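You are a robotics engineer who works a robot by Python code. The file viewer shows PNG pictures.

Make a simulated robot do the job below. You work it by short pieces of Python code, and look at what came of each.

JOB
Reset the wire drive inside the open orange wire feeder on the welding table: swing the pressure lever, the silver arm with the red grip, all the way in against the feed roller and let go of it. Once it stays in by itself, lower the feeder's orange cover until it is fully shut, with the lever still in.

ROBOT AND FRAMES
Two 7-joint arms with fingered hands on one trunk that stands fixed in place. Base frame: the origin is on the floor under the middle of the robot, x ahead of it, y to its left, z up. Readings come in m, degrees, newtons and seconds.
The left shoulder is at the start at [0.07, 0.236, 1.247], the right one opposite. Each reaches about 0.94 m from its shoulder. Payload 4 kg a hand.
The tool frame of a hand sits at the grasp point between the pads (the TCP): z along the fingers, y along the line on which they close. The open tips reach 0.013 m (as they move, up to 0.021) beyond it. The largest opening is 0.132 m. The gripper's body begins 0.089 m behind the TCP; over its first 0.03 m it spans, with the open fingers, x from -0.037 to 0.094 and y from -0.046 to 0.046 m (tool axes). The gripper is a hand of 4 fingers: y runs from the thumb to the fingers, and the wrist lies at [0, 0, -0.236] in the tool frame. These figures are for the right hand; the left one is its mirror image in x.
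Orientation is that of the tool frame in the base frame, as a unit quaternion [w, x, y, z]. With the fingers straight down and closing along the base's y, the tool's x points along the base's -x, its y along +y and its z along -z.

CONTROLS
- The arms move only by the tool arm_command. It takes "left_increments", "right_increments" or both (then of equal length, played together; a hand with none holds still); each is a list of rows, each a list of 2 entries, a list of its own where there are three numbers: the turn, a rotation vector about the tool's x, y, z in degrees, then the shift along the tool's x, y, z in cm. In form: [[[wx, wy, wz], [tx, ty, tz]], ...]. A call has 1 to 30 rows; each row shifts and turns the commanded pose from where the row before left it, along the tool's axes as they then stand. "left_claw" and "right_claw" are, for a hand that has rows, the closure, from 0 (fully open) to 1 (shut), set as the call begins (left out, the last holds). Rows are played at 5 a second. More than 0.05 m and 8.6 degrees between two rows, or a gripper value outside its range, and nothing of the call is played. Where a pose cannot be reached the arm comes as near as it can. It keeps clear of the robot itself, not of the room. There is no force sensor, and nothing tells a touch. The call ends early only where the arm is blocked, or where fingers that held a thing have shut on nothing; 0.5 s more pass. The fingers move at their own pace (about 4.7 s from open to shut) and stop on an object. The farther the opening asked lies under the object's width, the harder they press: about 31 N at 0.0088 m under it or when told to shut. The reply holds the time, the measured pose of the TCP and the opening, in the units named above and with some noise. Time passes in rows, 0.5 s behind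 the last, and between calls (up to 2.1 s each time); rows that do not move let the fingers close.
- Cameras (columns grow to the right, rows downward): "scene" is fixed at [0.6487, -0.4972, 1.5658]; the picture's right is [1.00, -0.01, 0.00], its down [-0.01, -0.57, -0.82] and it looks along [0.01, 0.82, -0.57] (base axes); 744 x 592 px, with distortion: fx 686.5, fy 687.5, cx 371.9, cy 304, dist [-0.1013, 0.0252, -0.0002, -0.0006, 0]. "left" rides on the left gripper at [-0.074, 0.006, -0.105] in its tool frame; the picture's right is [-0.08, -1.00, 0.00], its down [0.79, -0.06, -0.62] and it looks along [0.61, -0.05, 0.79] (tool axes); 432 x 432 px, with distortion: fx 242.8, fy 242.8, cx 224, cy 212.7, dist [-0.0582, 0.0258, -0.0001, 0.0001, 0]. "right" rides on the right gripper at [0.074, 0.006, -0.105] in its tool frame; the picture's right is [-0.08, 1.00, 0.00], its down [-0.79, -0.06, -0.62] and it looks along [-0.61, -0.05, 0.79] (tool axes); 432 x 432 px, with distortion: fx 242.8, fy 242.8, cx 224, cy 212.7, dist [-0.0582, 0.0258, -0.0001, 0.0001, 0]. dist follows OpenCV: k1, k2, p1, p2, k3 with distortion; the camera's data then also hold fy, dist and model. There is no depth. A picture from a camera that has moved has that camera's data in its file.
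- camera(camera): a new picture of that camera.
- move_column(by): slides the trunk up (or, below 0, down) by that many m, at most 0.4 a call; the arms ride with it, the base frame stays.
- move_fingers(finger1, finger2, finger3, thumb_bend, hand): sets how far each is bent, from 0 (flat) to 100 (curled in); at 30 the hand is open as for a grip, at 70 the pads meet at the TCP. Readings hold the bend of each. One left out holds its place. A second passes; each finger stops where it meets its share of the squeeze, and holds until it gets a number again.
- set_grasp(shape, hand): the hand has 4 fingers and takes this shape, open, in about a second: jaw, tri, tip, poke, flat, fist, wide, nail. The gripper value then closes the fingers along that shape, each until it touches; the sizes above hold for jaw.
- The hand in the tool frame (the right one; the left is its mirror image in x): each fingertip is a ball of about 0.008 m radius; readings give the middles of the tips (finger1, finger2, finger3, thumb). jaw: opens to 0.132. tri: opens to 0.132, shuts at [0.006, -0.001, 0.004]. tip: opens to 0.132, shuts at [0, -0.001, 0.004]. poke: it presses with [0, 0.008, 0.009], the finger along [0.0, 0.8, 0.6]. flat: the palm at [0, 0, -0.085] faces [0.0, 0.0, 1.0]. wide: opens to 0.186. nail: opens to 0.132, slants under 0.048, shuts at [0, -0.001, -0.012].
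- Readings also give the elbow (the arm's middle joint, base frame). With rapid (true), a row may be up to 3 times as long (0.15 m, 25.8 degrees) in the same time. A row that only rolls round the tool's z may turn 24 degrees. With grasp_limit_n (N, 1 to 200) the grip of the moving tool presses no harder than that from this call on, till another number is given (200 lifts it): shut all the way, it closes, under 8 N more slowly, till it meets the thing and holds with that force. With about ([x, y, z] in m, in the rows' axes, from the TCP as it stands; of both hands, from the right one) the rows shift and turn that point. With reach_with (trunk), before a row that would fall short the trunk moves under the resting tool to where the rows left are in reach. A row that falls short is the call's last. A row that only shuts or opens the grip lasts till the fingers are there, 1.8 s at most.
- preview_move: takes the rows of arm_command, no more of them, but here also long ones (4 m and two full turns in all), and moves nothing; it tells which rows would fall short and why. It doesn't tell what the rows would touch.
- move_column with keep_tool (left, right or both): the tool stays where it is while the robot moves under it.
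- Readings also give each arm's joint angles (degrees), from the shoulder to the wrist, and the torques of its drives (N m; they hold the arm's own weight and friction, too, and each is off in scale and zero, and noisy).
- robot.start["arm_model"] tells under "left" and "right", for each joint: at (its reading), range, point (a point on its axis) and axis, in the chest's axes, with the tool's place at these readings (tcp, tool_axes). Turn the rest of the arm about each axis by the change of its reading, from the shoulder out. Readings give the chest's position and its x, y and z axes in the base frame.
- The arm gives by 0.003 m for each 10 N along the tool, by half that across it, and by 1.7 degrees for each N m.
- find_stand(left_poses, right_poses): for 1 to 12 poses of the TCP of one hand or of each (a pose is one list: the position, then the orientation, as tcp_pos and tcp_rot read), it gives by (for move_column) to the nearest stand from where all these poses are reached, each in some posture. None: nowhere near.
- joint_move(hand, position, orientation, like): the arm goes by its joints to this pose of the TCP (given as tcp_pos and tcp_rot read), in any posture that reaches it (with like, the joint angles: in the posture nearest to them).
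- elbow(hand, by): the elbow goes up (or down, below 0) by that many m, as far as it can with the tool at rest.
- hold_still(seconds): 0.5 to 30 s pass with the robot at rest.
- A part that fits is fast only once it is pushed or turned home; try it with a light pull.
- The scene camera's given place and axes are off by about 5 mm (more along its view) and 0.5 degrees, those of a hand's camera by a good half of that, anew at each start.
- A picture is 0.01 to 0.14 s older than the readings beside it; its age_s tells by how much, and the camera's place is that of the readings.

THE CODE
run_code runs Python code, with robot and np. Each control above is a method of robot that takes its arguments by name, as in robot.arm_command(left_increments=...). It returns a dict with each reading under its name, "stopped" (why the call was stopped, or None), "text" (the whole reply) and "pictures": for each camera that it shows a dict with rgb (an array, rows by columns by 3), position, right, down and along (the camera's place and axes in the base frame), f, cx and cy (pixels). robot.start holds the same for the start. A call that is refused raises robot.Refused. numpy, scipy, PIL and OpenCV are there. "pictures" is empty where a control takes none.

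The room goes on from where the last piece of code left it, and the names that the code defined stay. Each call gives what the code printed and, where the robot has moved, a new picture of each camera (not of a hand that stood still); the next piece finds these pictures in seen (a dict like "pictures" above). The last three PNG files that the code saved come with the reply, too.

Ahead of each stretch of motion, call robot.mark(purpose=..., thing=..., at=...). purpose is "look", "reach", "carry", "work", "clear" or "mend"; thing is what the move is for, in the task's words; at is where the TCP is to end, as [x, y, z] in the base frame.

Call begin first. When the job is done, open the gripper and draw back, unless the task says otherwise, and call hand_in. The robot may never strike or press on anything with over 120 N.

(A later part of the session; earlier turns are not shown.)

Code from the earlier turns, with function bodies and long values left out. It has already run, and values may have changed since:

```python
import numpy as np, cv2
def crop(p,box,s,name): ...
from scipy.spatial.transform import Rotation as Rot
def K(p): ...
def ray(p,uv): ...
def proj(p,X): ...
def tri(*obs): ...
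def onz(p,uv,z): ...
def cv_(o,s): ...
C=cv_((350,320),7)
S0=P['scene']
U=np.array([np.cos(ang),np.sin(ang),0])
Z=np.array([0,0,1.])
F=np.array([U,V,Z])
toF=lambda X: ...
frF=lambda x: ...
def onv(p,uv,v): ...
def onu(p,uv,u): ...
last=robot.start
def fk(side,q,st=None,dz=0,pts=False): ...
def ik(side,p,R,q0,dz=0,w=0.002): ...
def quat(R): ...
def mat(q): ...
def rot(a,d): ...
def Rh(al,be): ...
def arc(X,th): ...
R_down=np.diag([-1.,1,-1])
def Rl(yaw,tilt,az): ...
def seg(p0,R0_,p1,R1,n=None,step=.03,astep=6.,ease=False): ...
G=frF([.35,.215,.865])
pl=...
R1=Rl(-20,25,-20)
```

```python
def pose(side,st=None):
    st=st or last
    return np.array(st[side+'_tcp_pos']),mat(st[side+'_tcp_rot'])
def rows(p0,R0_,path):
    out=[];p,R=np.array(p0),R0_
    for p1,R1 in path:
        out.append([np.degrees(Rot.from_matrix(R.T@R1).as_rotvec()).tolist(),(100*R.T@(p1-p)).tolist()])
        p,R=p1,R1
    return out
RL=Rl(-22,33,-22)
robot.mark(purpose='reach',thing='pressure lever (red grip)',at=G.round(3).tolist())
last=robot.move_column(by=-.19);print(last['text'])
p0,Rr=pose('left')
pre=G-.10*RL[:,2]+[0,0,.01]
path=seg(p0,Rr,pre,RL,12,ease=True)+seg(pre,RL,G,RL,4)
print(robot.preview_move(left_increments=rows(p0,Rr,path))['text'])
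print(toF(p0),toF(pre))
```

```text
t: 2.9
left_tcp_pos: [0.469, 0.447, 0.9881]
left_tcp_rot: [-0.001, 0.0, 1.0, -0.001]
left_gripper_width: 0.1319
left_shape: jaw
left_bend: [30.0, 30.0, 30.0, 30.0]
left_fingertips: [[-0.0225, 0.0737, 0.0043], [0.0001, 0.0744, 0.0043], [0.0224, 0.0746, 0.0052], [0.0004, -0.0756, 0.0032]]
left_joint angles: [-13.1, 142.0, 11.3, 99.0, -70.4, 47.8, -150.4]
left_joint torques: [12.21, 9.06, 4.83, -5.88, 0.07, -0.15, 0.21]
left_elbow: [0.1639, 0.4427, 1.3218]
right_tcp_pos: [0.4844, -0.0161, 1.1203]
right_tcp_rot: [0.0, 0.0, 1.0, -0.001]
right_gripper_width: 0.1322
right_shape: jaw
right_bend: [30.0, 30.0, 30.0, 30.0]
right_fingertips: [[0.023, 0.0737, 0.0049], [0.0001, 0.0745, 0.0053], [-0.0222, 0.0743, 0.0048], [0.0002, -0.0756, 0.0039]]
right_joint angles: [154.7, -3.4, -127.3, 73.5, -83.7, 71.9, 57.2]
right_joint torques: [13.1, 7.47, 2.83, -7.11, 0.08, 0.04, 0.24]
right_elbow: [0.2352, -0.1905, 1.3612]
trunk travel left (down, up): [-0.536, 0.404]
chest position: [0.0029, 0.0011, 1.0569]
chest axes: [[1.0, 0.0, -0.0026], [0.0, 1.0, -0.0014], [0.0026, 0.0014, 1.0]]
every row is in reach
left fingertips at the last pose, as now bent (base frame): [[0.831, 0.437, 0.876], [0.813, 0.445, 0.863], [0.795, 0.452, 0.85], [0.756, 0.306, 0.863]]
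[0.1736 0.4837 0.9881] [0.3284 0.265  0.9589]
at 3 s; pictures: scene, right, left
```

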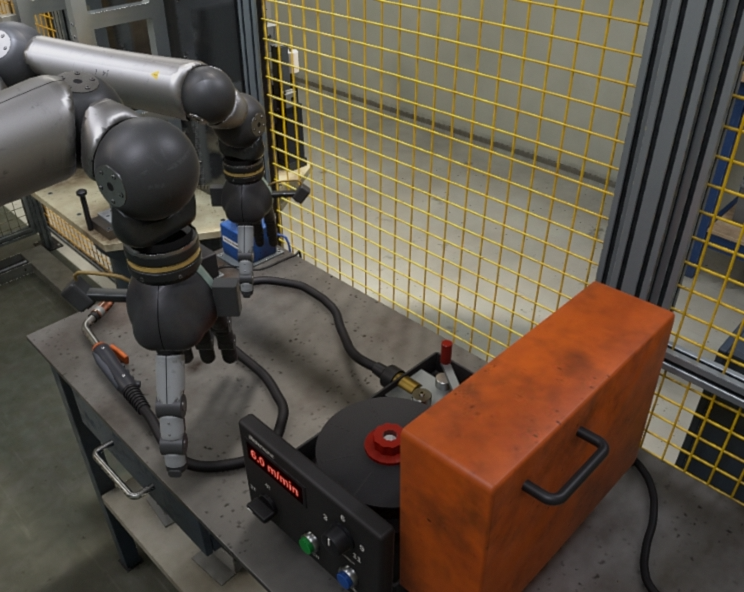

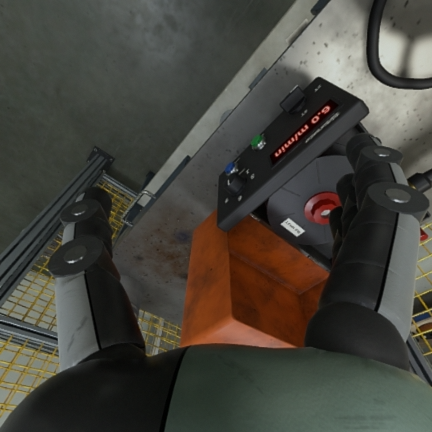

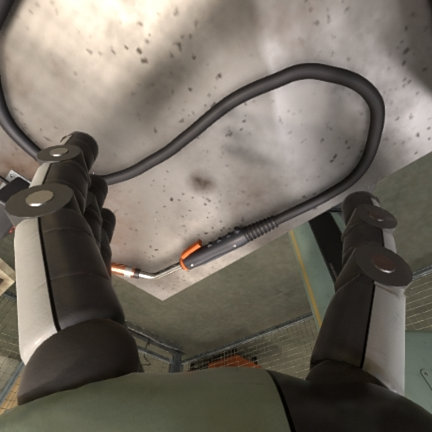

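```python
S1,R1p=seen['scene'],seen['right']
cmd={}
def go(side,path,claw=None,start=None,**kw):
    global last
    p0,Rr=start or cmd.get(side) or pose(side)
    a={side+'_increments':rows(p0,Rr,path)}
    if claw is not None: a[side+'_claw']=claw
    last=robot.arm_command(**a,**kw);cmd[side]=path[-1]
    p,R=pose(side)
    print('t',last['t'],'stopped',last['stopped'],'F',toF(p),'errF',(p-path[-1][0])@F.T,'rot err',np.degrees(Rot.from_matrix(R@path[-1][1].T).as_rotvec())@F.T)
    print('  w',last[side+'_gripper_width'],last[side+'_bend'],'q',last[side+'_joint angles'],'tau',last[side+'_joint torques'],'chest',last['chest position'])
    return last
r=go('left',seg(p0,Rr,pre,RL,12,ease=True),claw=.55)
print(r['text'])
```

```text
t 5.8 stopped None F [0.3278 0.2629 0.9598] errF [-0.0005 -0.002   0.0009] rot err [0.3937 0.0151 0.172 ]
  w 0.0594 [52.0, 52.0, 52.0, 52.0] q [-40.6, 140.1, 25.6, 75.3, -32.3, 34.1, -155.7] tau [20.18, 7.09, 5.7, -6.25, 0.97, -0.28, 0.1] chest [0.0031, 0.0018, 1.0559]
t: 5.8
left_tcp_pos: [0.7338, 0.3981, 0.9598]
left_tcp_rot: [0.276, 0.182, 0.942, -0.052]
left_gripper_width: 0.0594
left_shape: jaw
left_bend: [52.0, 52.0, 52.0, 52.0]
left_fingertips: [[-0.023, 0.0379, 0.0048], [0.0007, 0.0376, 0.0053], [0.0228, 0.0387, 0.0048], [0.0006, -0.0394, 0.0033]]
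left_joint angles: [-40.6, 140.1, 25.6, 75.3, -32.3, 34.1, -155.7]
left_joint torques: [20.18, 7.09, 5.7, -6.25, 0.97, -0.28, 0.1]
left_elbow: [0.269, 0.4457, 1.2463]
right_tcp_pos: [0.4841, -0.0158, 1.1199]
right_tcp_rot: [0.0, 0.0, 1.0, -0.001]
right_gripper_width: 0.1322
right_shape: jaw
right_bend: [30.0, 30.0, 30.0, 30.0]
right_fingertips: [[0.023, 0.0737, 0.0049], [0.0001, 0.0745, 0.0053], [-0.0222, 0.0743, 0.0048], [0.0002, -0.0756, 0.0039]]
right_joint angles: [154.8, -3.4, -127.3, 73.5, -83.8, 72.0, 57.1]
right_joint torques: [13.92, 7.33, 2.53, -7.06, -0.06, 0.21, 0.18]
right_elbow: [0.2339, -0.187, 1.3612]
left joints allow a turn about the tool's z of: [20.0, -350.0]
trunk travel left (down, up): [-0.536, 0.404]
chest position: [0.0031, 0.0018, 1.0559]
chest axes: [[1.0, 0.0, -0.0038], [0.0, 1.0, -0.0015], [0.0038, 0.0015, 1.0]]
at 6 s; pictures: scene, left
```

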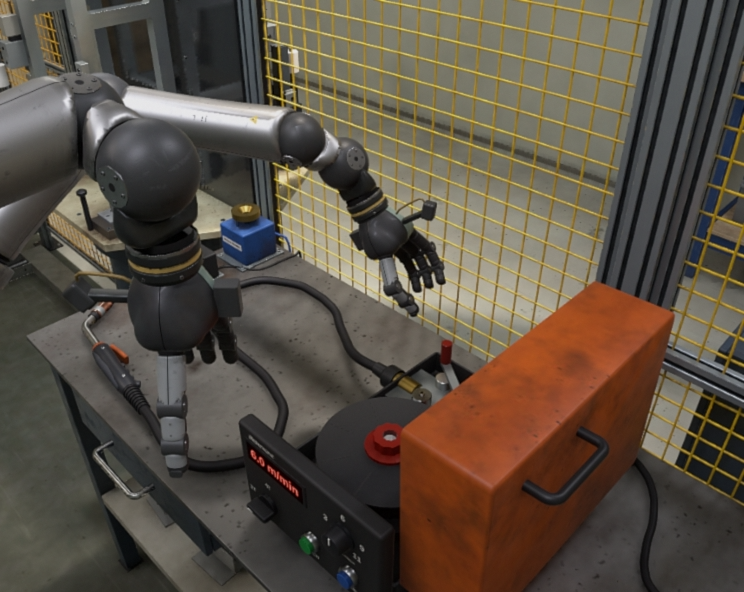

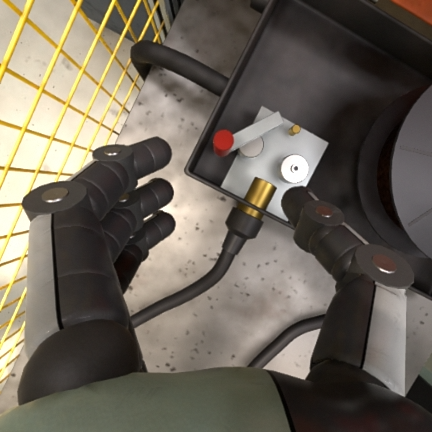

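```python
L2=seen['left'];S2=seen['scene'];st2=last
crop(L2,(180,85,340,225),7,'a.png')
crop(S2,(340,180,480,410),5,'b.png')
def tips(side,st=None):
    st=st or last
    p,R=pose(side,st);return p+np.array(st[side+'_fingertips'])@R.T
print(proj(L2,tips('left')),(proj(S2,tips('left'))+.5-[340,180])*5)
```

```text
[[152.0014 148.7993]
 [157.0664 189.361 ]
 [158.3767 220.7772]
 [296.355  200.2515]] [[492.1765 498.2045]
 [431.4499 520.9957]
 [375.9254 537.2218]
 [353.956  644.8429]]
at 6 s; pictures: a.png, b.png
```

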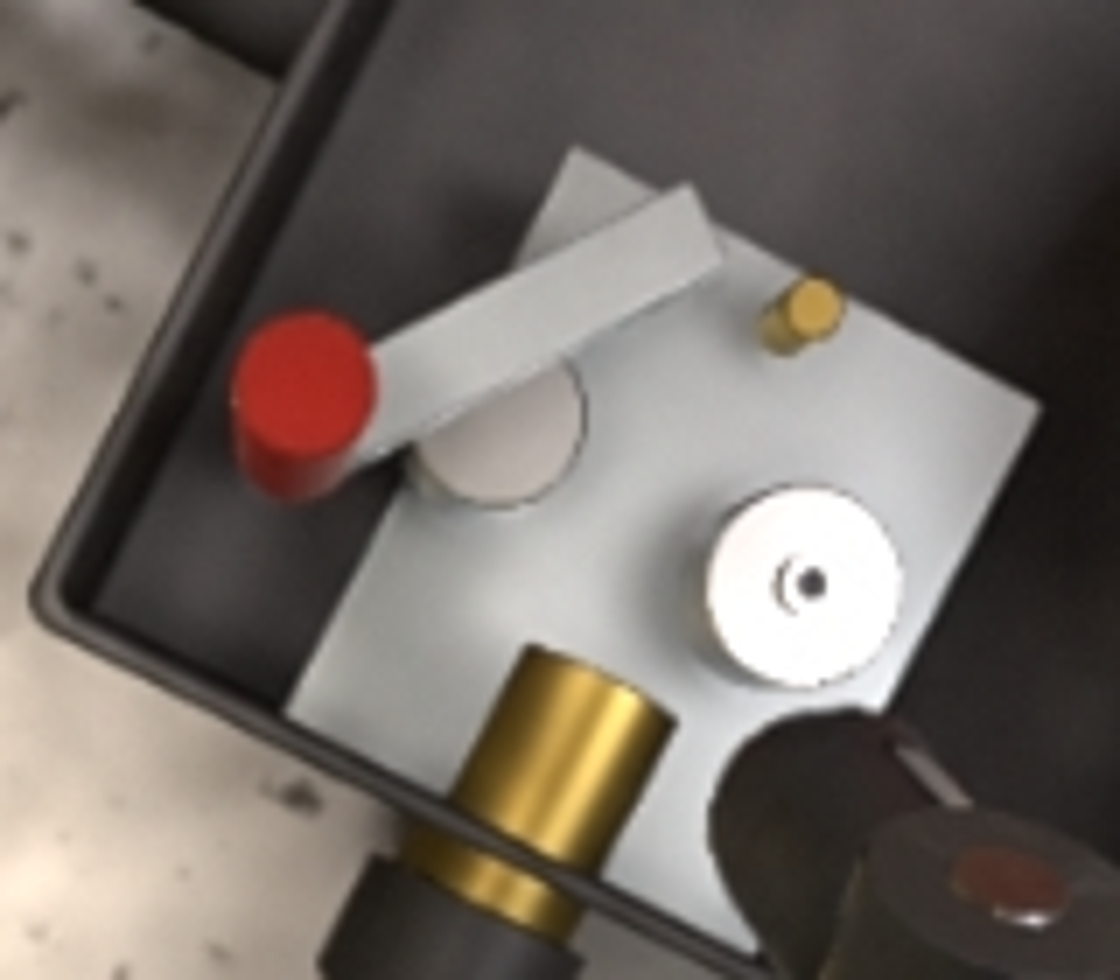

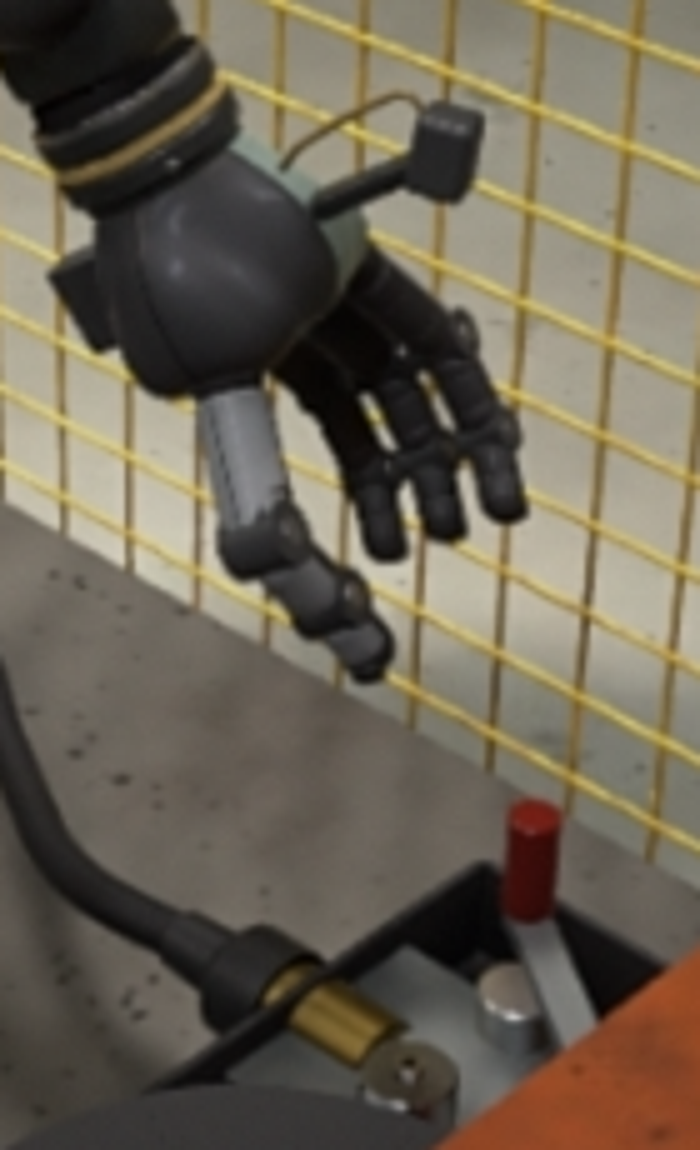

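```python
def fixS(p):
    p=dict(p);p['cx']=371.9+2.0;p['cy']=304+.2;return p
Sc=fixS(S0)
E=cv_((180,85),7)
res={}
for n,a,b in [('grip top',C(678,162),E(303,385)),('idler',C(645,405),E(500,422)),('roller',C(503,523),E(803,586)),('corner',C(610,232),E(45,605)),('plate',C(500,343),E(283,712))]:
    X,e=tri((Sc,a),(L2,b));res[n]=X;print(n,X,toF(X),e)
gt=res['grip top']
for z in [.83,.835,.84,.845]:
    print(z,(proj(Sc,[gt[0],gt[1],z])+.5-[350,320])*7,[toF(onz(L2,E(*x),z))[:2] for x in [(690,181),(725,260),(372,346),(360,467)]])
print('radii',[np.linalg.norm(onz(L2,E(*a),res[n][2])-onz(L2,E(*b),res[n][2]))/2 for n,a,b in [('grip top',(233,390),(375,382)),('idler',(412,425),(587,420)),('roller',(703,588),(903,585))]])
crop(L2,(110,110,350,270),5,'a.png');print((proj(L2,tips('left'))+.5-[110,110])*5)
```

```text
grip top [0.7796 0.3817 0.8732] [0.3489 0.2191 0.8732] [0.0005, 0.0005]
idler [0.7726 0.3502 0.8262] [0.3218 0.2015 0.8262] [0.0005, 0.0005]
roller [0.7356 0.3118 0.8247] [0.2686 0.2002 0.8247] [0.0006, 0.0006]
corner [0.7702 0.4257 0.8168] [0.3731 0.257  0.8168] [0.0009, 0.0009]
plate [0.7418 0.3949 0.8075] [0.3313 0.2551 0.8075] [0.0002, 0.0002]
0.83 [[665.0787 305.6718]] [array([0.3136, 0.1568]), array([0.3034, 0.1645]), array([0.3447, 0.2011]), array([0.338 , 0.2178])]
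0.835 [[666.3483 289.4755]] [array([0.314 , 0.1588]), array([0.304 , 0.1664]), array([0.3445, 0.2022]), array([0.338 , 0.2187])]
0.84 [[667.6233 273.1951]] [array([0.3145, 0.1608]), array([0.3046, 0.1683]), array([0.3443, 0.2034]), array([0.3379, 0.2195])]
0.845 [[668.9036 256.8298]] [array([0.3149, 0.1629]), array([0.3053, 0.1702]), array([0.3441, 0.2046]), array([0.3379, 0.2204])]
radii [np.float64(0.00888292358880667), np.float64(0.013478149609933055), np.float64(0.015990426834795787)]
[[212.5071 196.4966]
 [237.8318 399.305 ]
 [244.3837 556.3862]
 [934.275  453.7576]]
at 6 s; pictures: a.png
```

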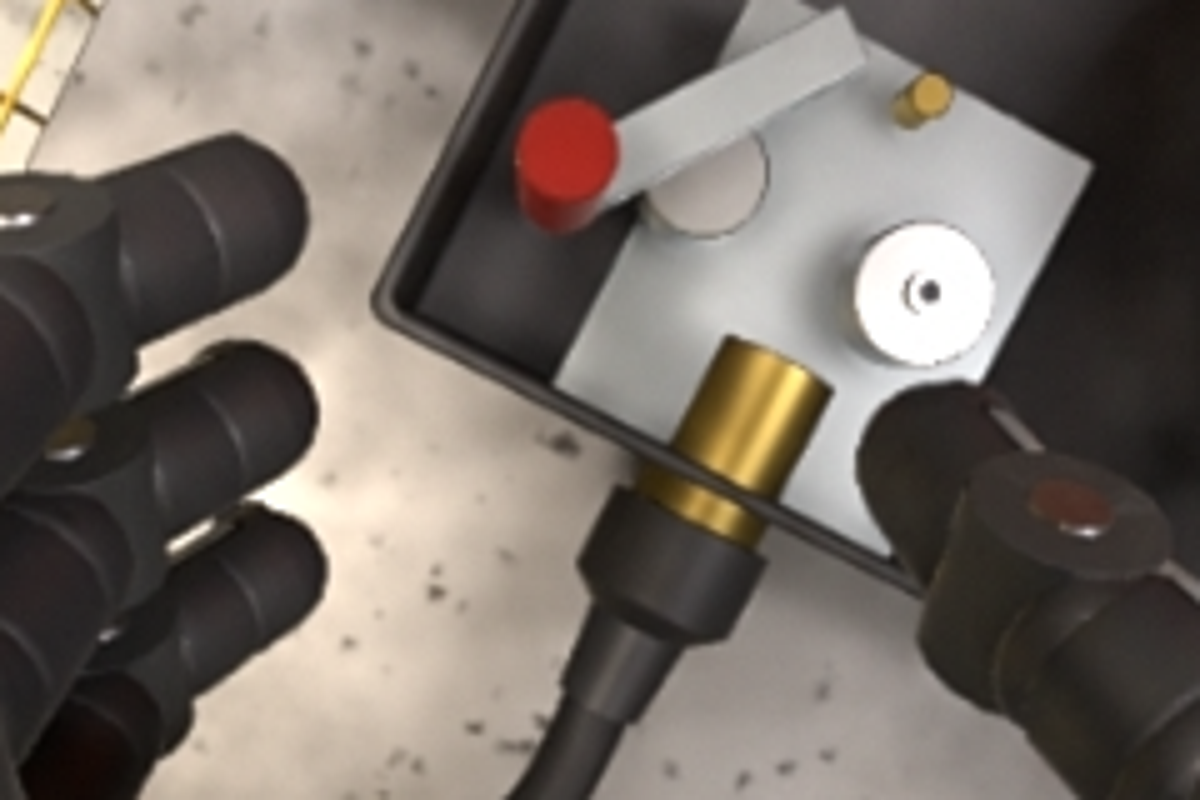

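```python
gp=np.array([gt[0],gt[1],.860])
Gt=gp-RL@np.array([0,-.001,.0045])
PIV=frF([.309,.1626,0])
def lev(a,p=Gt,R=RL): return (PIV+rot(Z,a)@(p-PIV),rot(Z,a)@R)
p0,Rr=pose('left')
path=seg(p0,Rr,Gt,RL,7,ease=True)
print(robot.preview_move(left_increments=rows(p0,Rr,path+[lev(a) for a in np.linspace(4,38,9)]))['text'])
```

```text
every row is in reach
left fingertips at the last pose, as now bent (base frame): [[0.747, 0.402, 0.874], [0.729, 0.397, 0.861], [0.71, 0.392, 0.848], [0.75, 0.322, 0.862]]
at 6 s; pictures: scene
```

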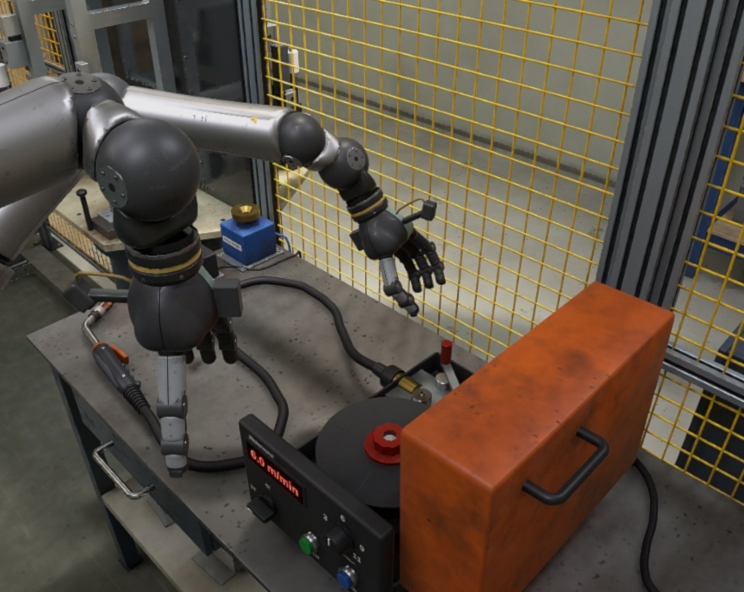

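```python
robot.mark(purpose='reach',thing='pressure lever (red grip)',at=Gt.round(3).tolist())
r=go('left',path,claw=.70,start=(p0,Rr))
L3=robot.camera(camera='left')['pictures']['left'];S3=fixS(robot.camera(camera='scene')['pictures']['scene'])
crop(L3,(110,90,350,300),5,'a.png');crop(S3,(380,280,500,410),8,'b.png')
print(toF(tips('left')))
print((proj(L3,[gt,gp])+.5-[110,90])*5,(proj(L3,tips('left'))+.5-[110,90])*5)
```

```text
t 8.4 stopped None F [0.3484 0.222  0.8637] errF [-0.0004  0.0002 -0.0001] rot err [-0.2193 -0.1777 -0.0106]
  w 0.0399 [58.0, 58.0, 58.0, 58.0] q [-56.5, 142.3, 30.5, 68.5, -25.3, 28.4, -154.8] tau [22.92, 4.48, 5.25, -5.47, 0.92, -0.35, 0.19] chest [0.0042, 0.0024, 1.0581]
[[0.3828 0.2124 0.8721]
 [0.3749 0.2308 0.8599]
 [0.3678 0.2478 0.8463]
 [0.3219 0.2091 0.8612]]
[[583.641  531.6754]
 [577.8731 529.9495]] [[305.5253 311.9029]
 [316.1581 517.317 ]
 [326.2655 668.6727]
 [837.9639 561.4986]]
at 8 s; pictures: scene, left, a.png, b.png
```

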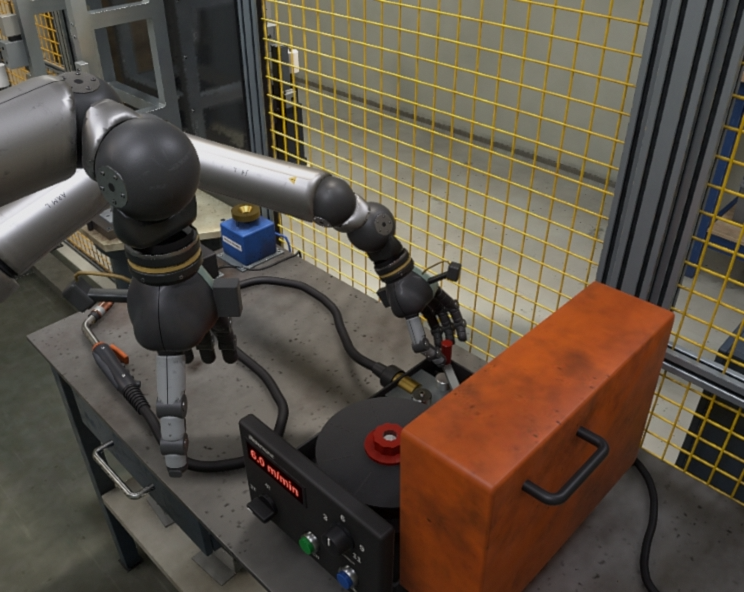

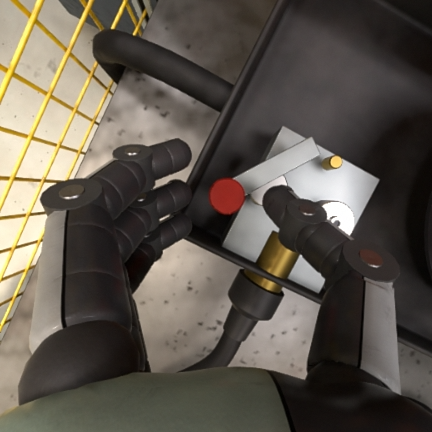

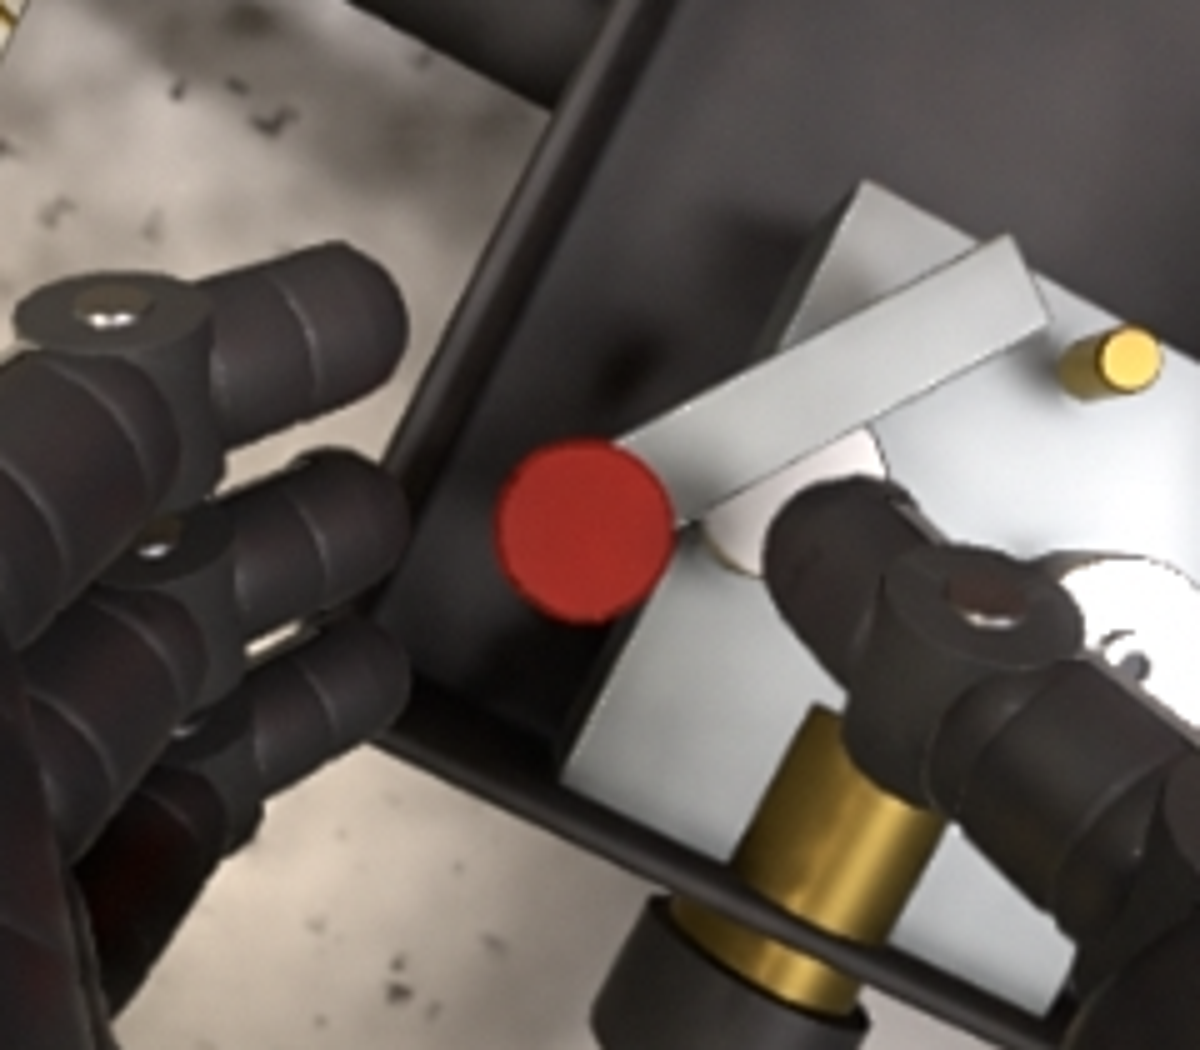

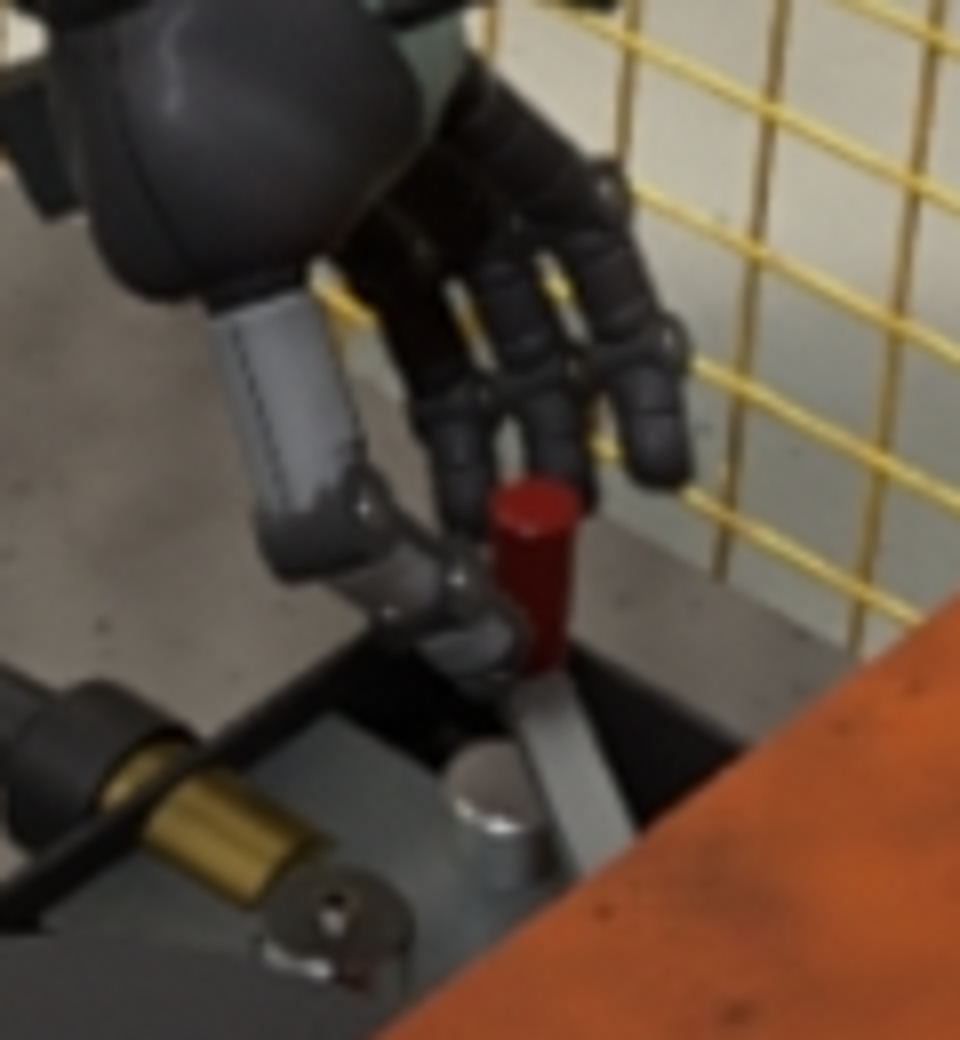

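```python
r=go('left',[cmd['left']],claw=1.,grasp_limit_n=18)
print(r['left_fingertips'])
L4=robot.camera(camera='left')['pictures']['left']
crop(L4,(110,90,350,300),5,'a.png')
E2=cv_((110,90),5)
print([toF(onz(L3,E2(*x),.835)) for x in [(1008,232),(1052,322),(620,442),(680,527)]])
```

```text
t 11.3 stopped None F [0.3464 0.2206 0.8644] errF [-0.0024 -0.0012  0.0006] rot err [-0.0832 -0.124  -0.1037]
  w 0.006 [76.0, 64.0, 76.0, 67.0] q [-56.5, 142.4, 30.5, 68.6, -25.3, 28.4, -154.8] tau [23.73, 3.8, 4.75, -7.64, 0.73, -1.19, 0.19] chest [0.004, 0.0019, 1.0581]
[[-0.0232, -0.0044, 0.0009], [0.0007, 0.0181, 0.0052], [0.0231, -0.0045, 0.0016], [-0.0002, -0.012, 0.0017]]
[array([0.3154, 0.1587, 0.835 ]), array([0.3047, 0.1661, 0.835 ]), array([0.348 , 0.2064, 0.835 ]), array([0.336 , 0.2125, 0.835 ])]
at 11 s; pictures: scene, left, a.png
```

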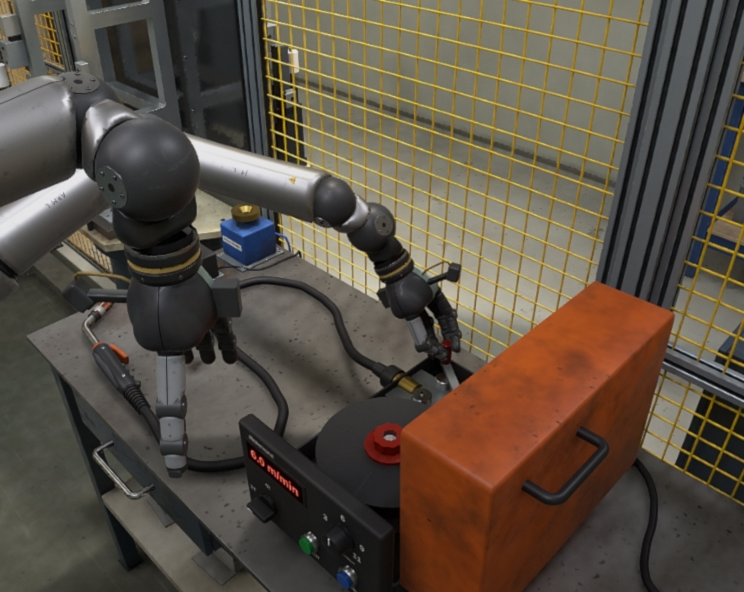

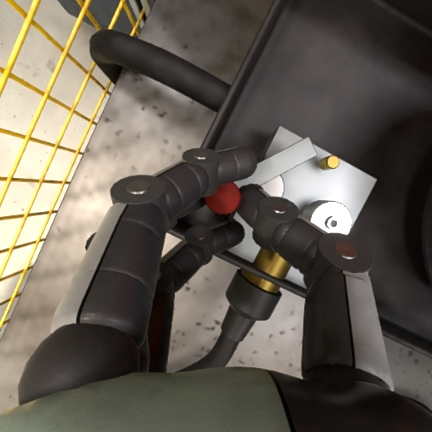

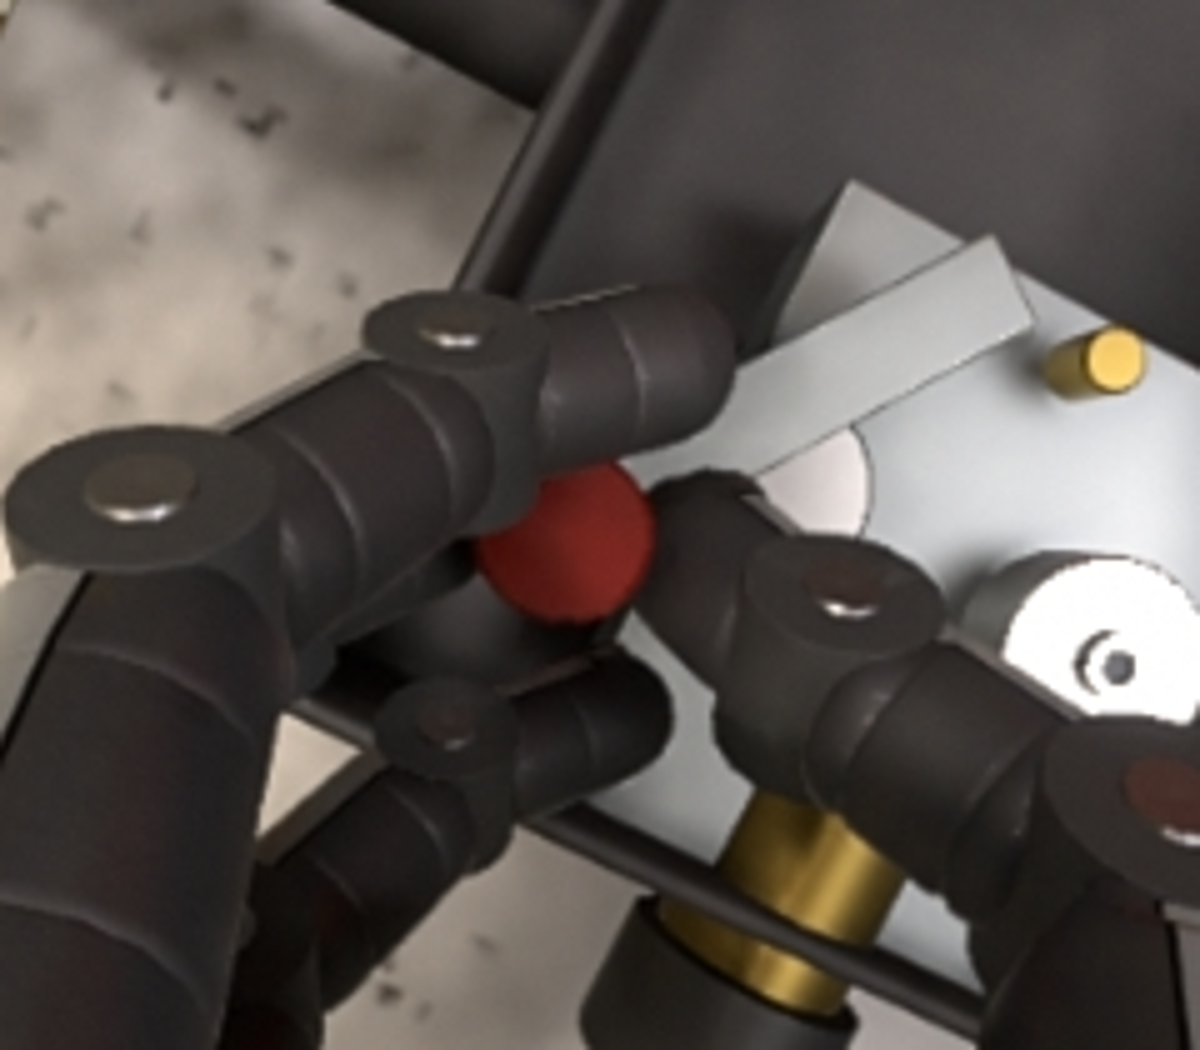

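```python
PIV=frF([.3105,.1635,0])
Gt2=Gt-RL[:,1]*.0025
path=[lev(a,Gt2) for a in [1.5,4,7.5,11.5,15.5,19.5,23.5,27,30,32.5,34.5,36]]
robot.mark(purpose='work',thing='pressure lever',at=path[-1][0].round(3).tolist())
r=go('left',path)
print(r['left_fingertips'])
L5=robot.camera(camera='left')['pictures']['left'];S5=fixS(robot.camera(camera='scene')['pictures']['scene'])
crop(L5,(110,90,350,300),5,'a.png');crop(S5,(360,290,490,420),8,'b.png')
```

```text
t 14.0 stopped None F [0.3055 0.2279 0.8656] errF [-0.0005 -0.0031  0.0018] rot err [-0.6163 -0.1218 -0.4671]
  w 0.0022 [76.0, 64.0, 76.0, 68.0] q [-51.9, 145.4, 36.0, 85.1, -44.9, 3.6, -116.7] tau [20.76, 2.78, 4.49, -5.31, -0.86, -0.49, 0.18] chest [0.0037, 0.0013, 1.0576]
[[-0.0233, -0.0069, 0.001], [-0.0003, 0.018, 0.0058], [0.0237, -0.0076, 0.0016], [-0.0001, -0.011, 0.0031]]
at 14 s; pictures: scene, left, a.png, b.png
```

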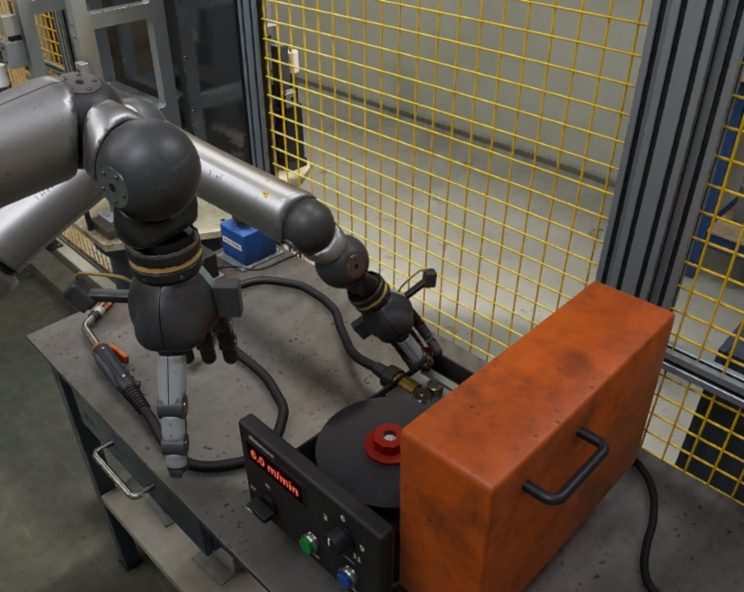

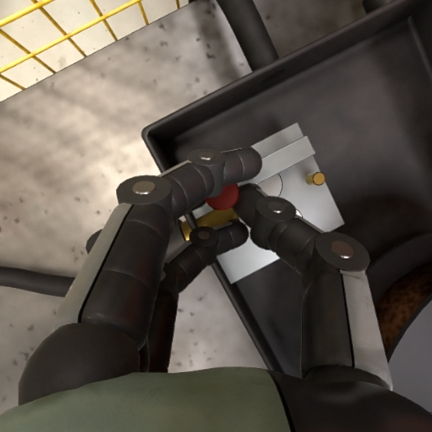

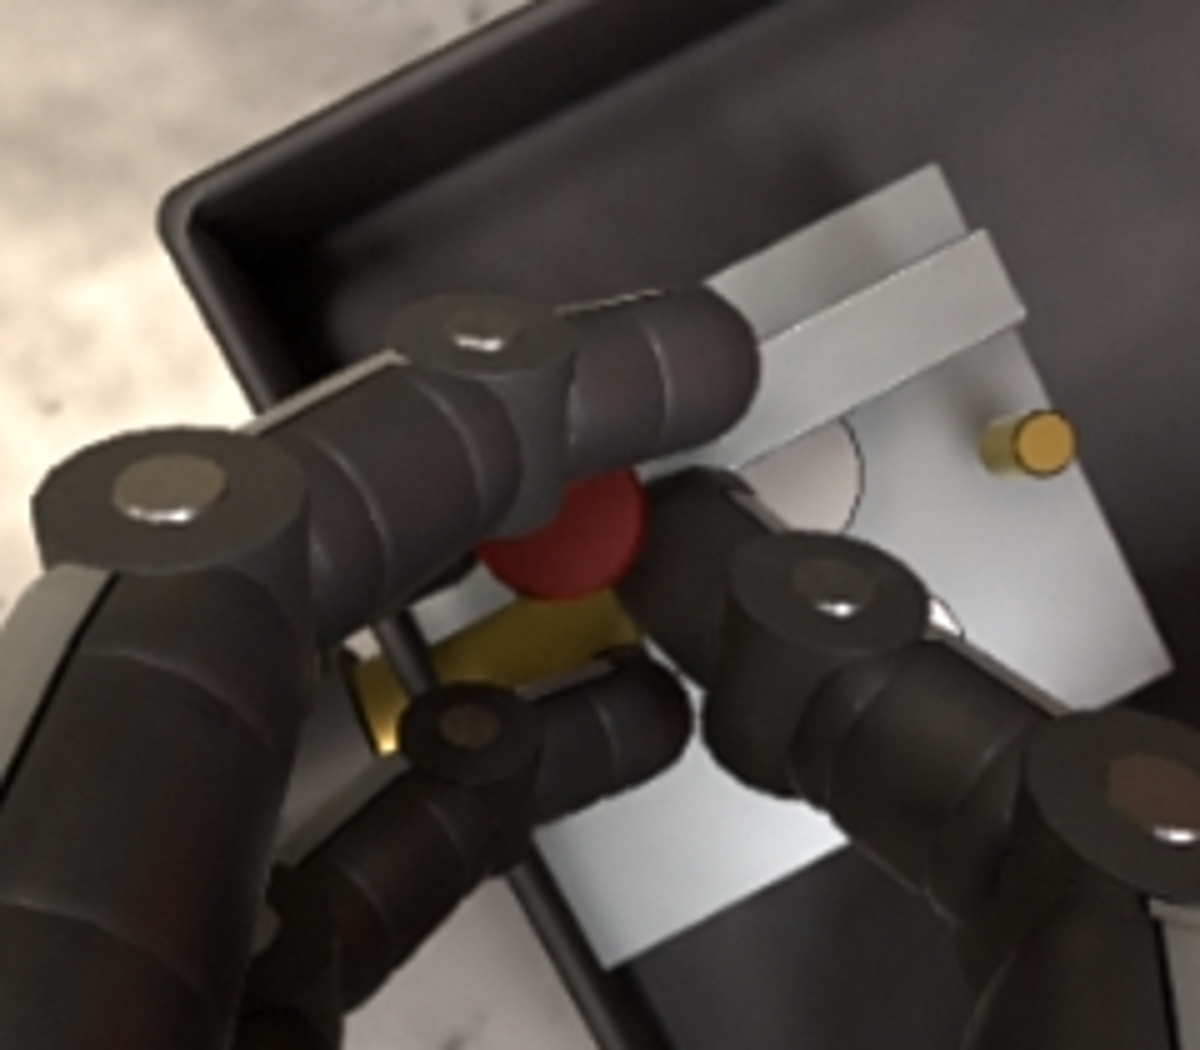

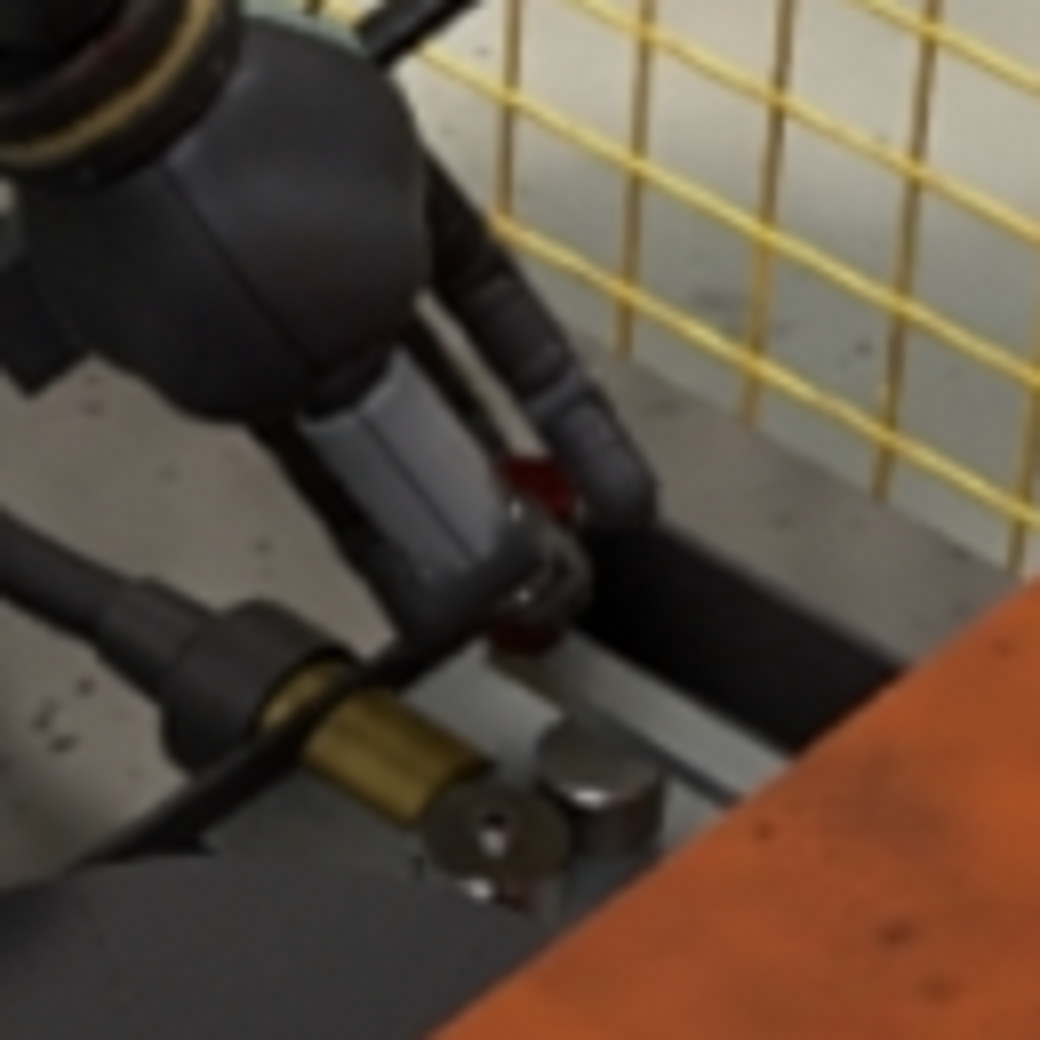

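```python
E3=cv_((360,290),8)
a=toF(onz(S5,E3(600,762),.8255));b=toF(onz(S5,E3(497,832),.8247));print(a,b,np.linalg.norm((a-b)[:2]))
def angF(p,f,a,b,z):
    d=toF(onz(p,f(*b),z))-toF(onz(p,f(*a),z));return np.degrees(np.arctan2(d[0],d[1]))
print(angF(L5,E2,(985,229),(760,343),.835),angF(L5,E2,(1026,317),(735,468),.835),angF(L5,E2,(935,163),(708,280),.8075),angF(L5,E2,(1174,668),(610,970),.8075))
print([toF(onz(L5,E2(*x),.835)) for x in [(985,229),(1026,317)]],toF(onz(L5,E2(559,510),.873)))
```

```text
[0.3    0.199  0.8255] [0.2705 0.2006 0.8247] 0.029568769438414806
0.10118140463619457 -0.2436766187503757 -0.4263740086188946 -0.5544036027470174
[array([0.3178, 0.1601, 0.835 ]), array([0.3049, 0.1601, 0.835 ])] [0.3109 0.2289 0.873 ]
at 14 s; pictures: none, as the robot has not moved
```

```python
Gt3=Gt-RL[:,1]*.004
path=[lev(37,Gt3),lev(37.6,Gt3)]
robot.mark(purpose='work',thing='pressure lever',at=path[-1][0].round(3).tolist())
r=go('left',path)
L6=robot.camera(camera='left')['pictures']['left']
robot.mark(purpose='clear',thing='pressure lever',at=path[-1][0].round(3).tolist())
r=go('left',[cmd['left']],claw=.66)
L7=robot.camera(camera='left')['pictures']['left'];S7=fixS(robot.camera(camera='scene')['pictures']['scene'])
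crop(L6,(110,90,350,300),4,'a.png');crop(L7,(110,90,350,300),5,'b.png');crop(S7,(360,290,490,420),8,'c.png')
```

```text
t 14.9 stopped None F [0.3033 0.23   0.865 ] errF [-0.0001  0.0004  0.0012] rot err [-0.3653 -0.0829 -0.2169]
  w 0.0008 [77.0, 64.0, 76.0, 69.0] q [-53.6, 144.5, 39.9, 84.6, -48.7, 1.9, -116.6] tau [21.15, 3.21, 5.83, -3.08, -0.25, 0.13, 0.18] chest [0.0035, 0.0017, 1.0578]
t 16.8 stopped None F [0.3026 0.2298 0.8657] errF [-0.0008  0.0003  0.0019] rot err [-0.3616  0.0514 -0.3537]
  w 0.0475 [56.0, 53.0, 57.0, 56.0] q [-53.6, 144.4, 39.9, 84.9, -48.7, 1.9, -116.5] tau [21.25, 4.08, 6.1, -5.26, 0.56, -0.48, 0.13] chest [0.0037, 0.0012, 1.0574]
at 17 s; pictures: scene, left, a.png, b.png, c.png
```

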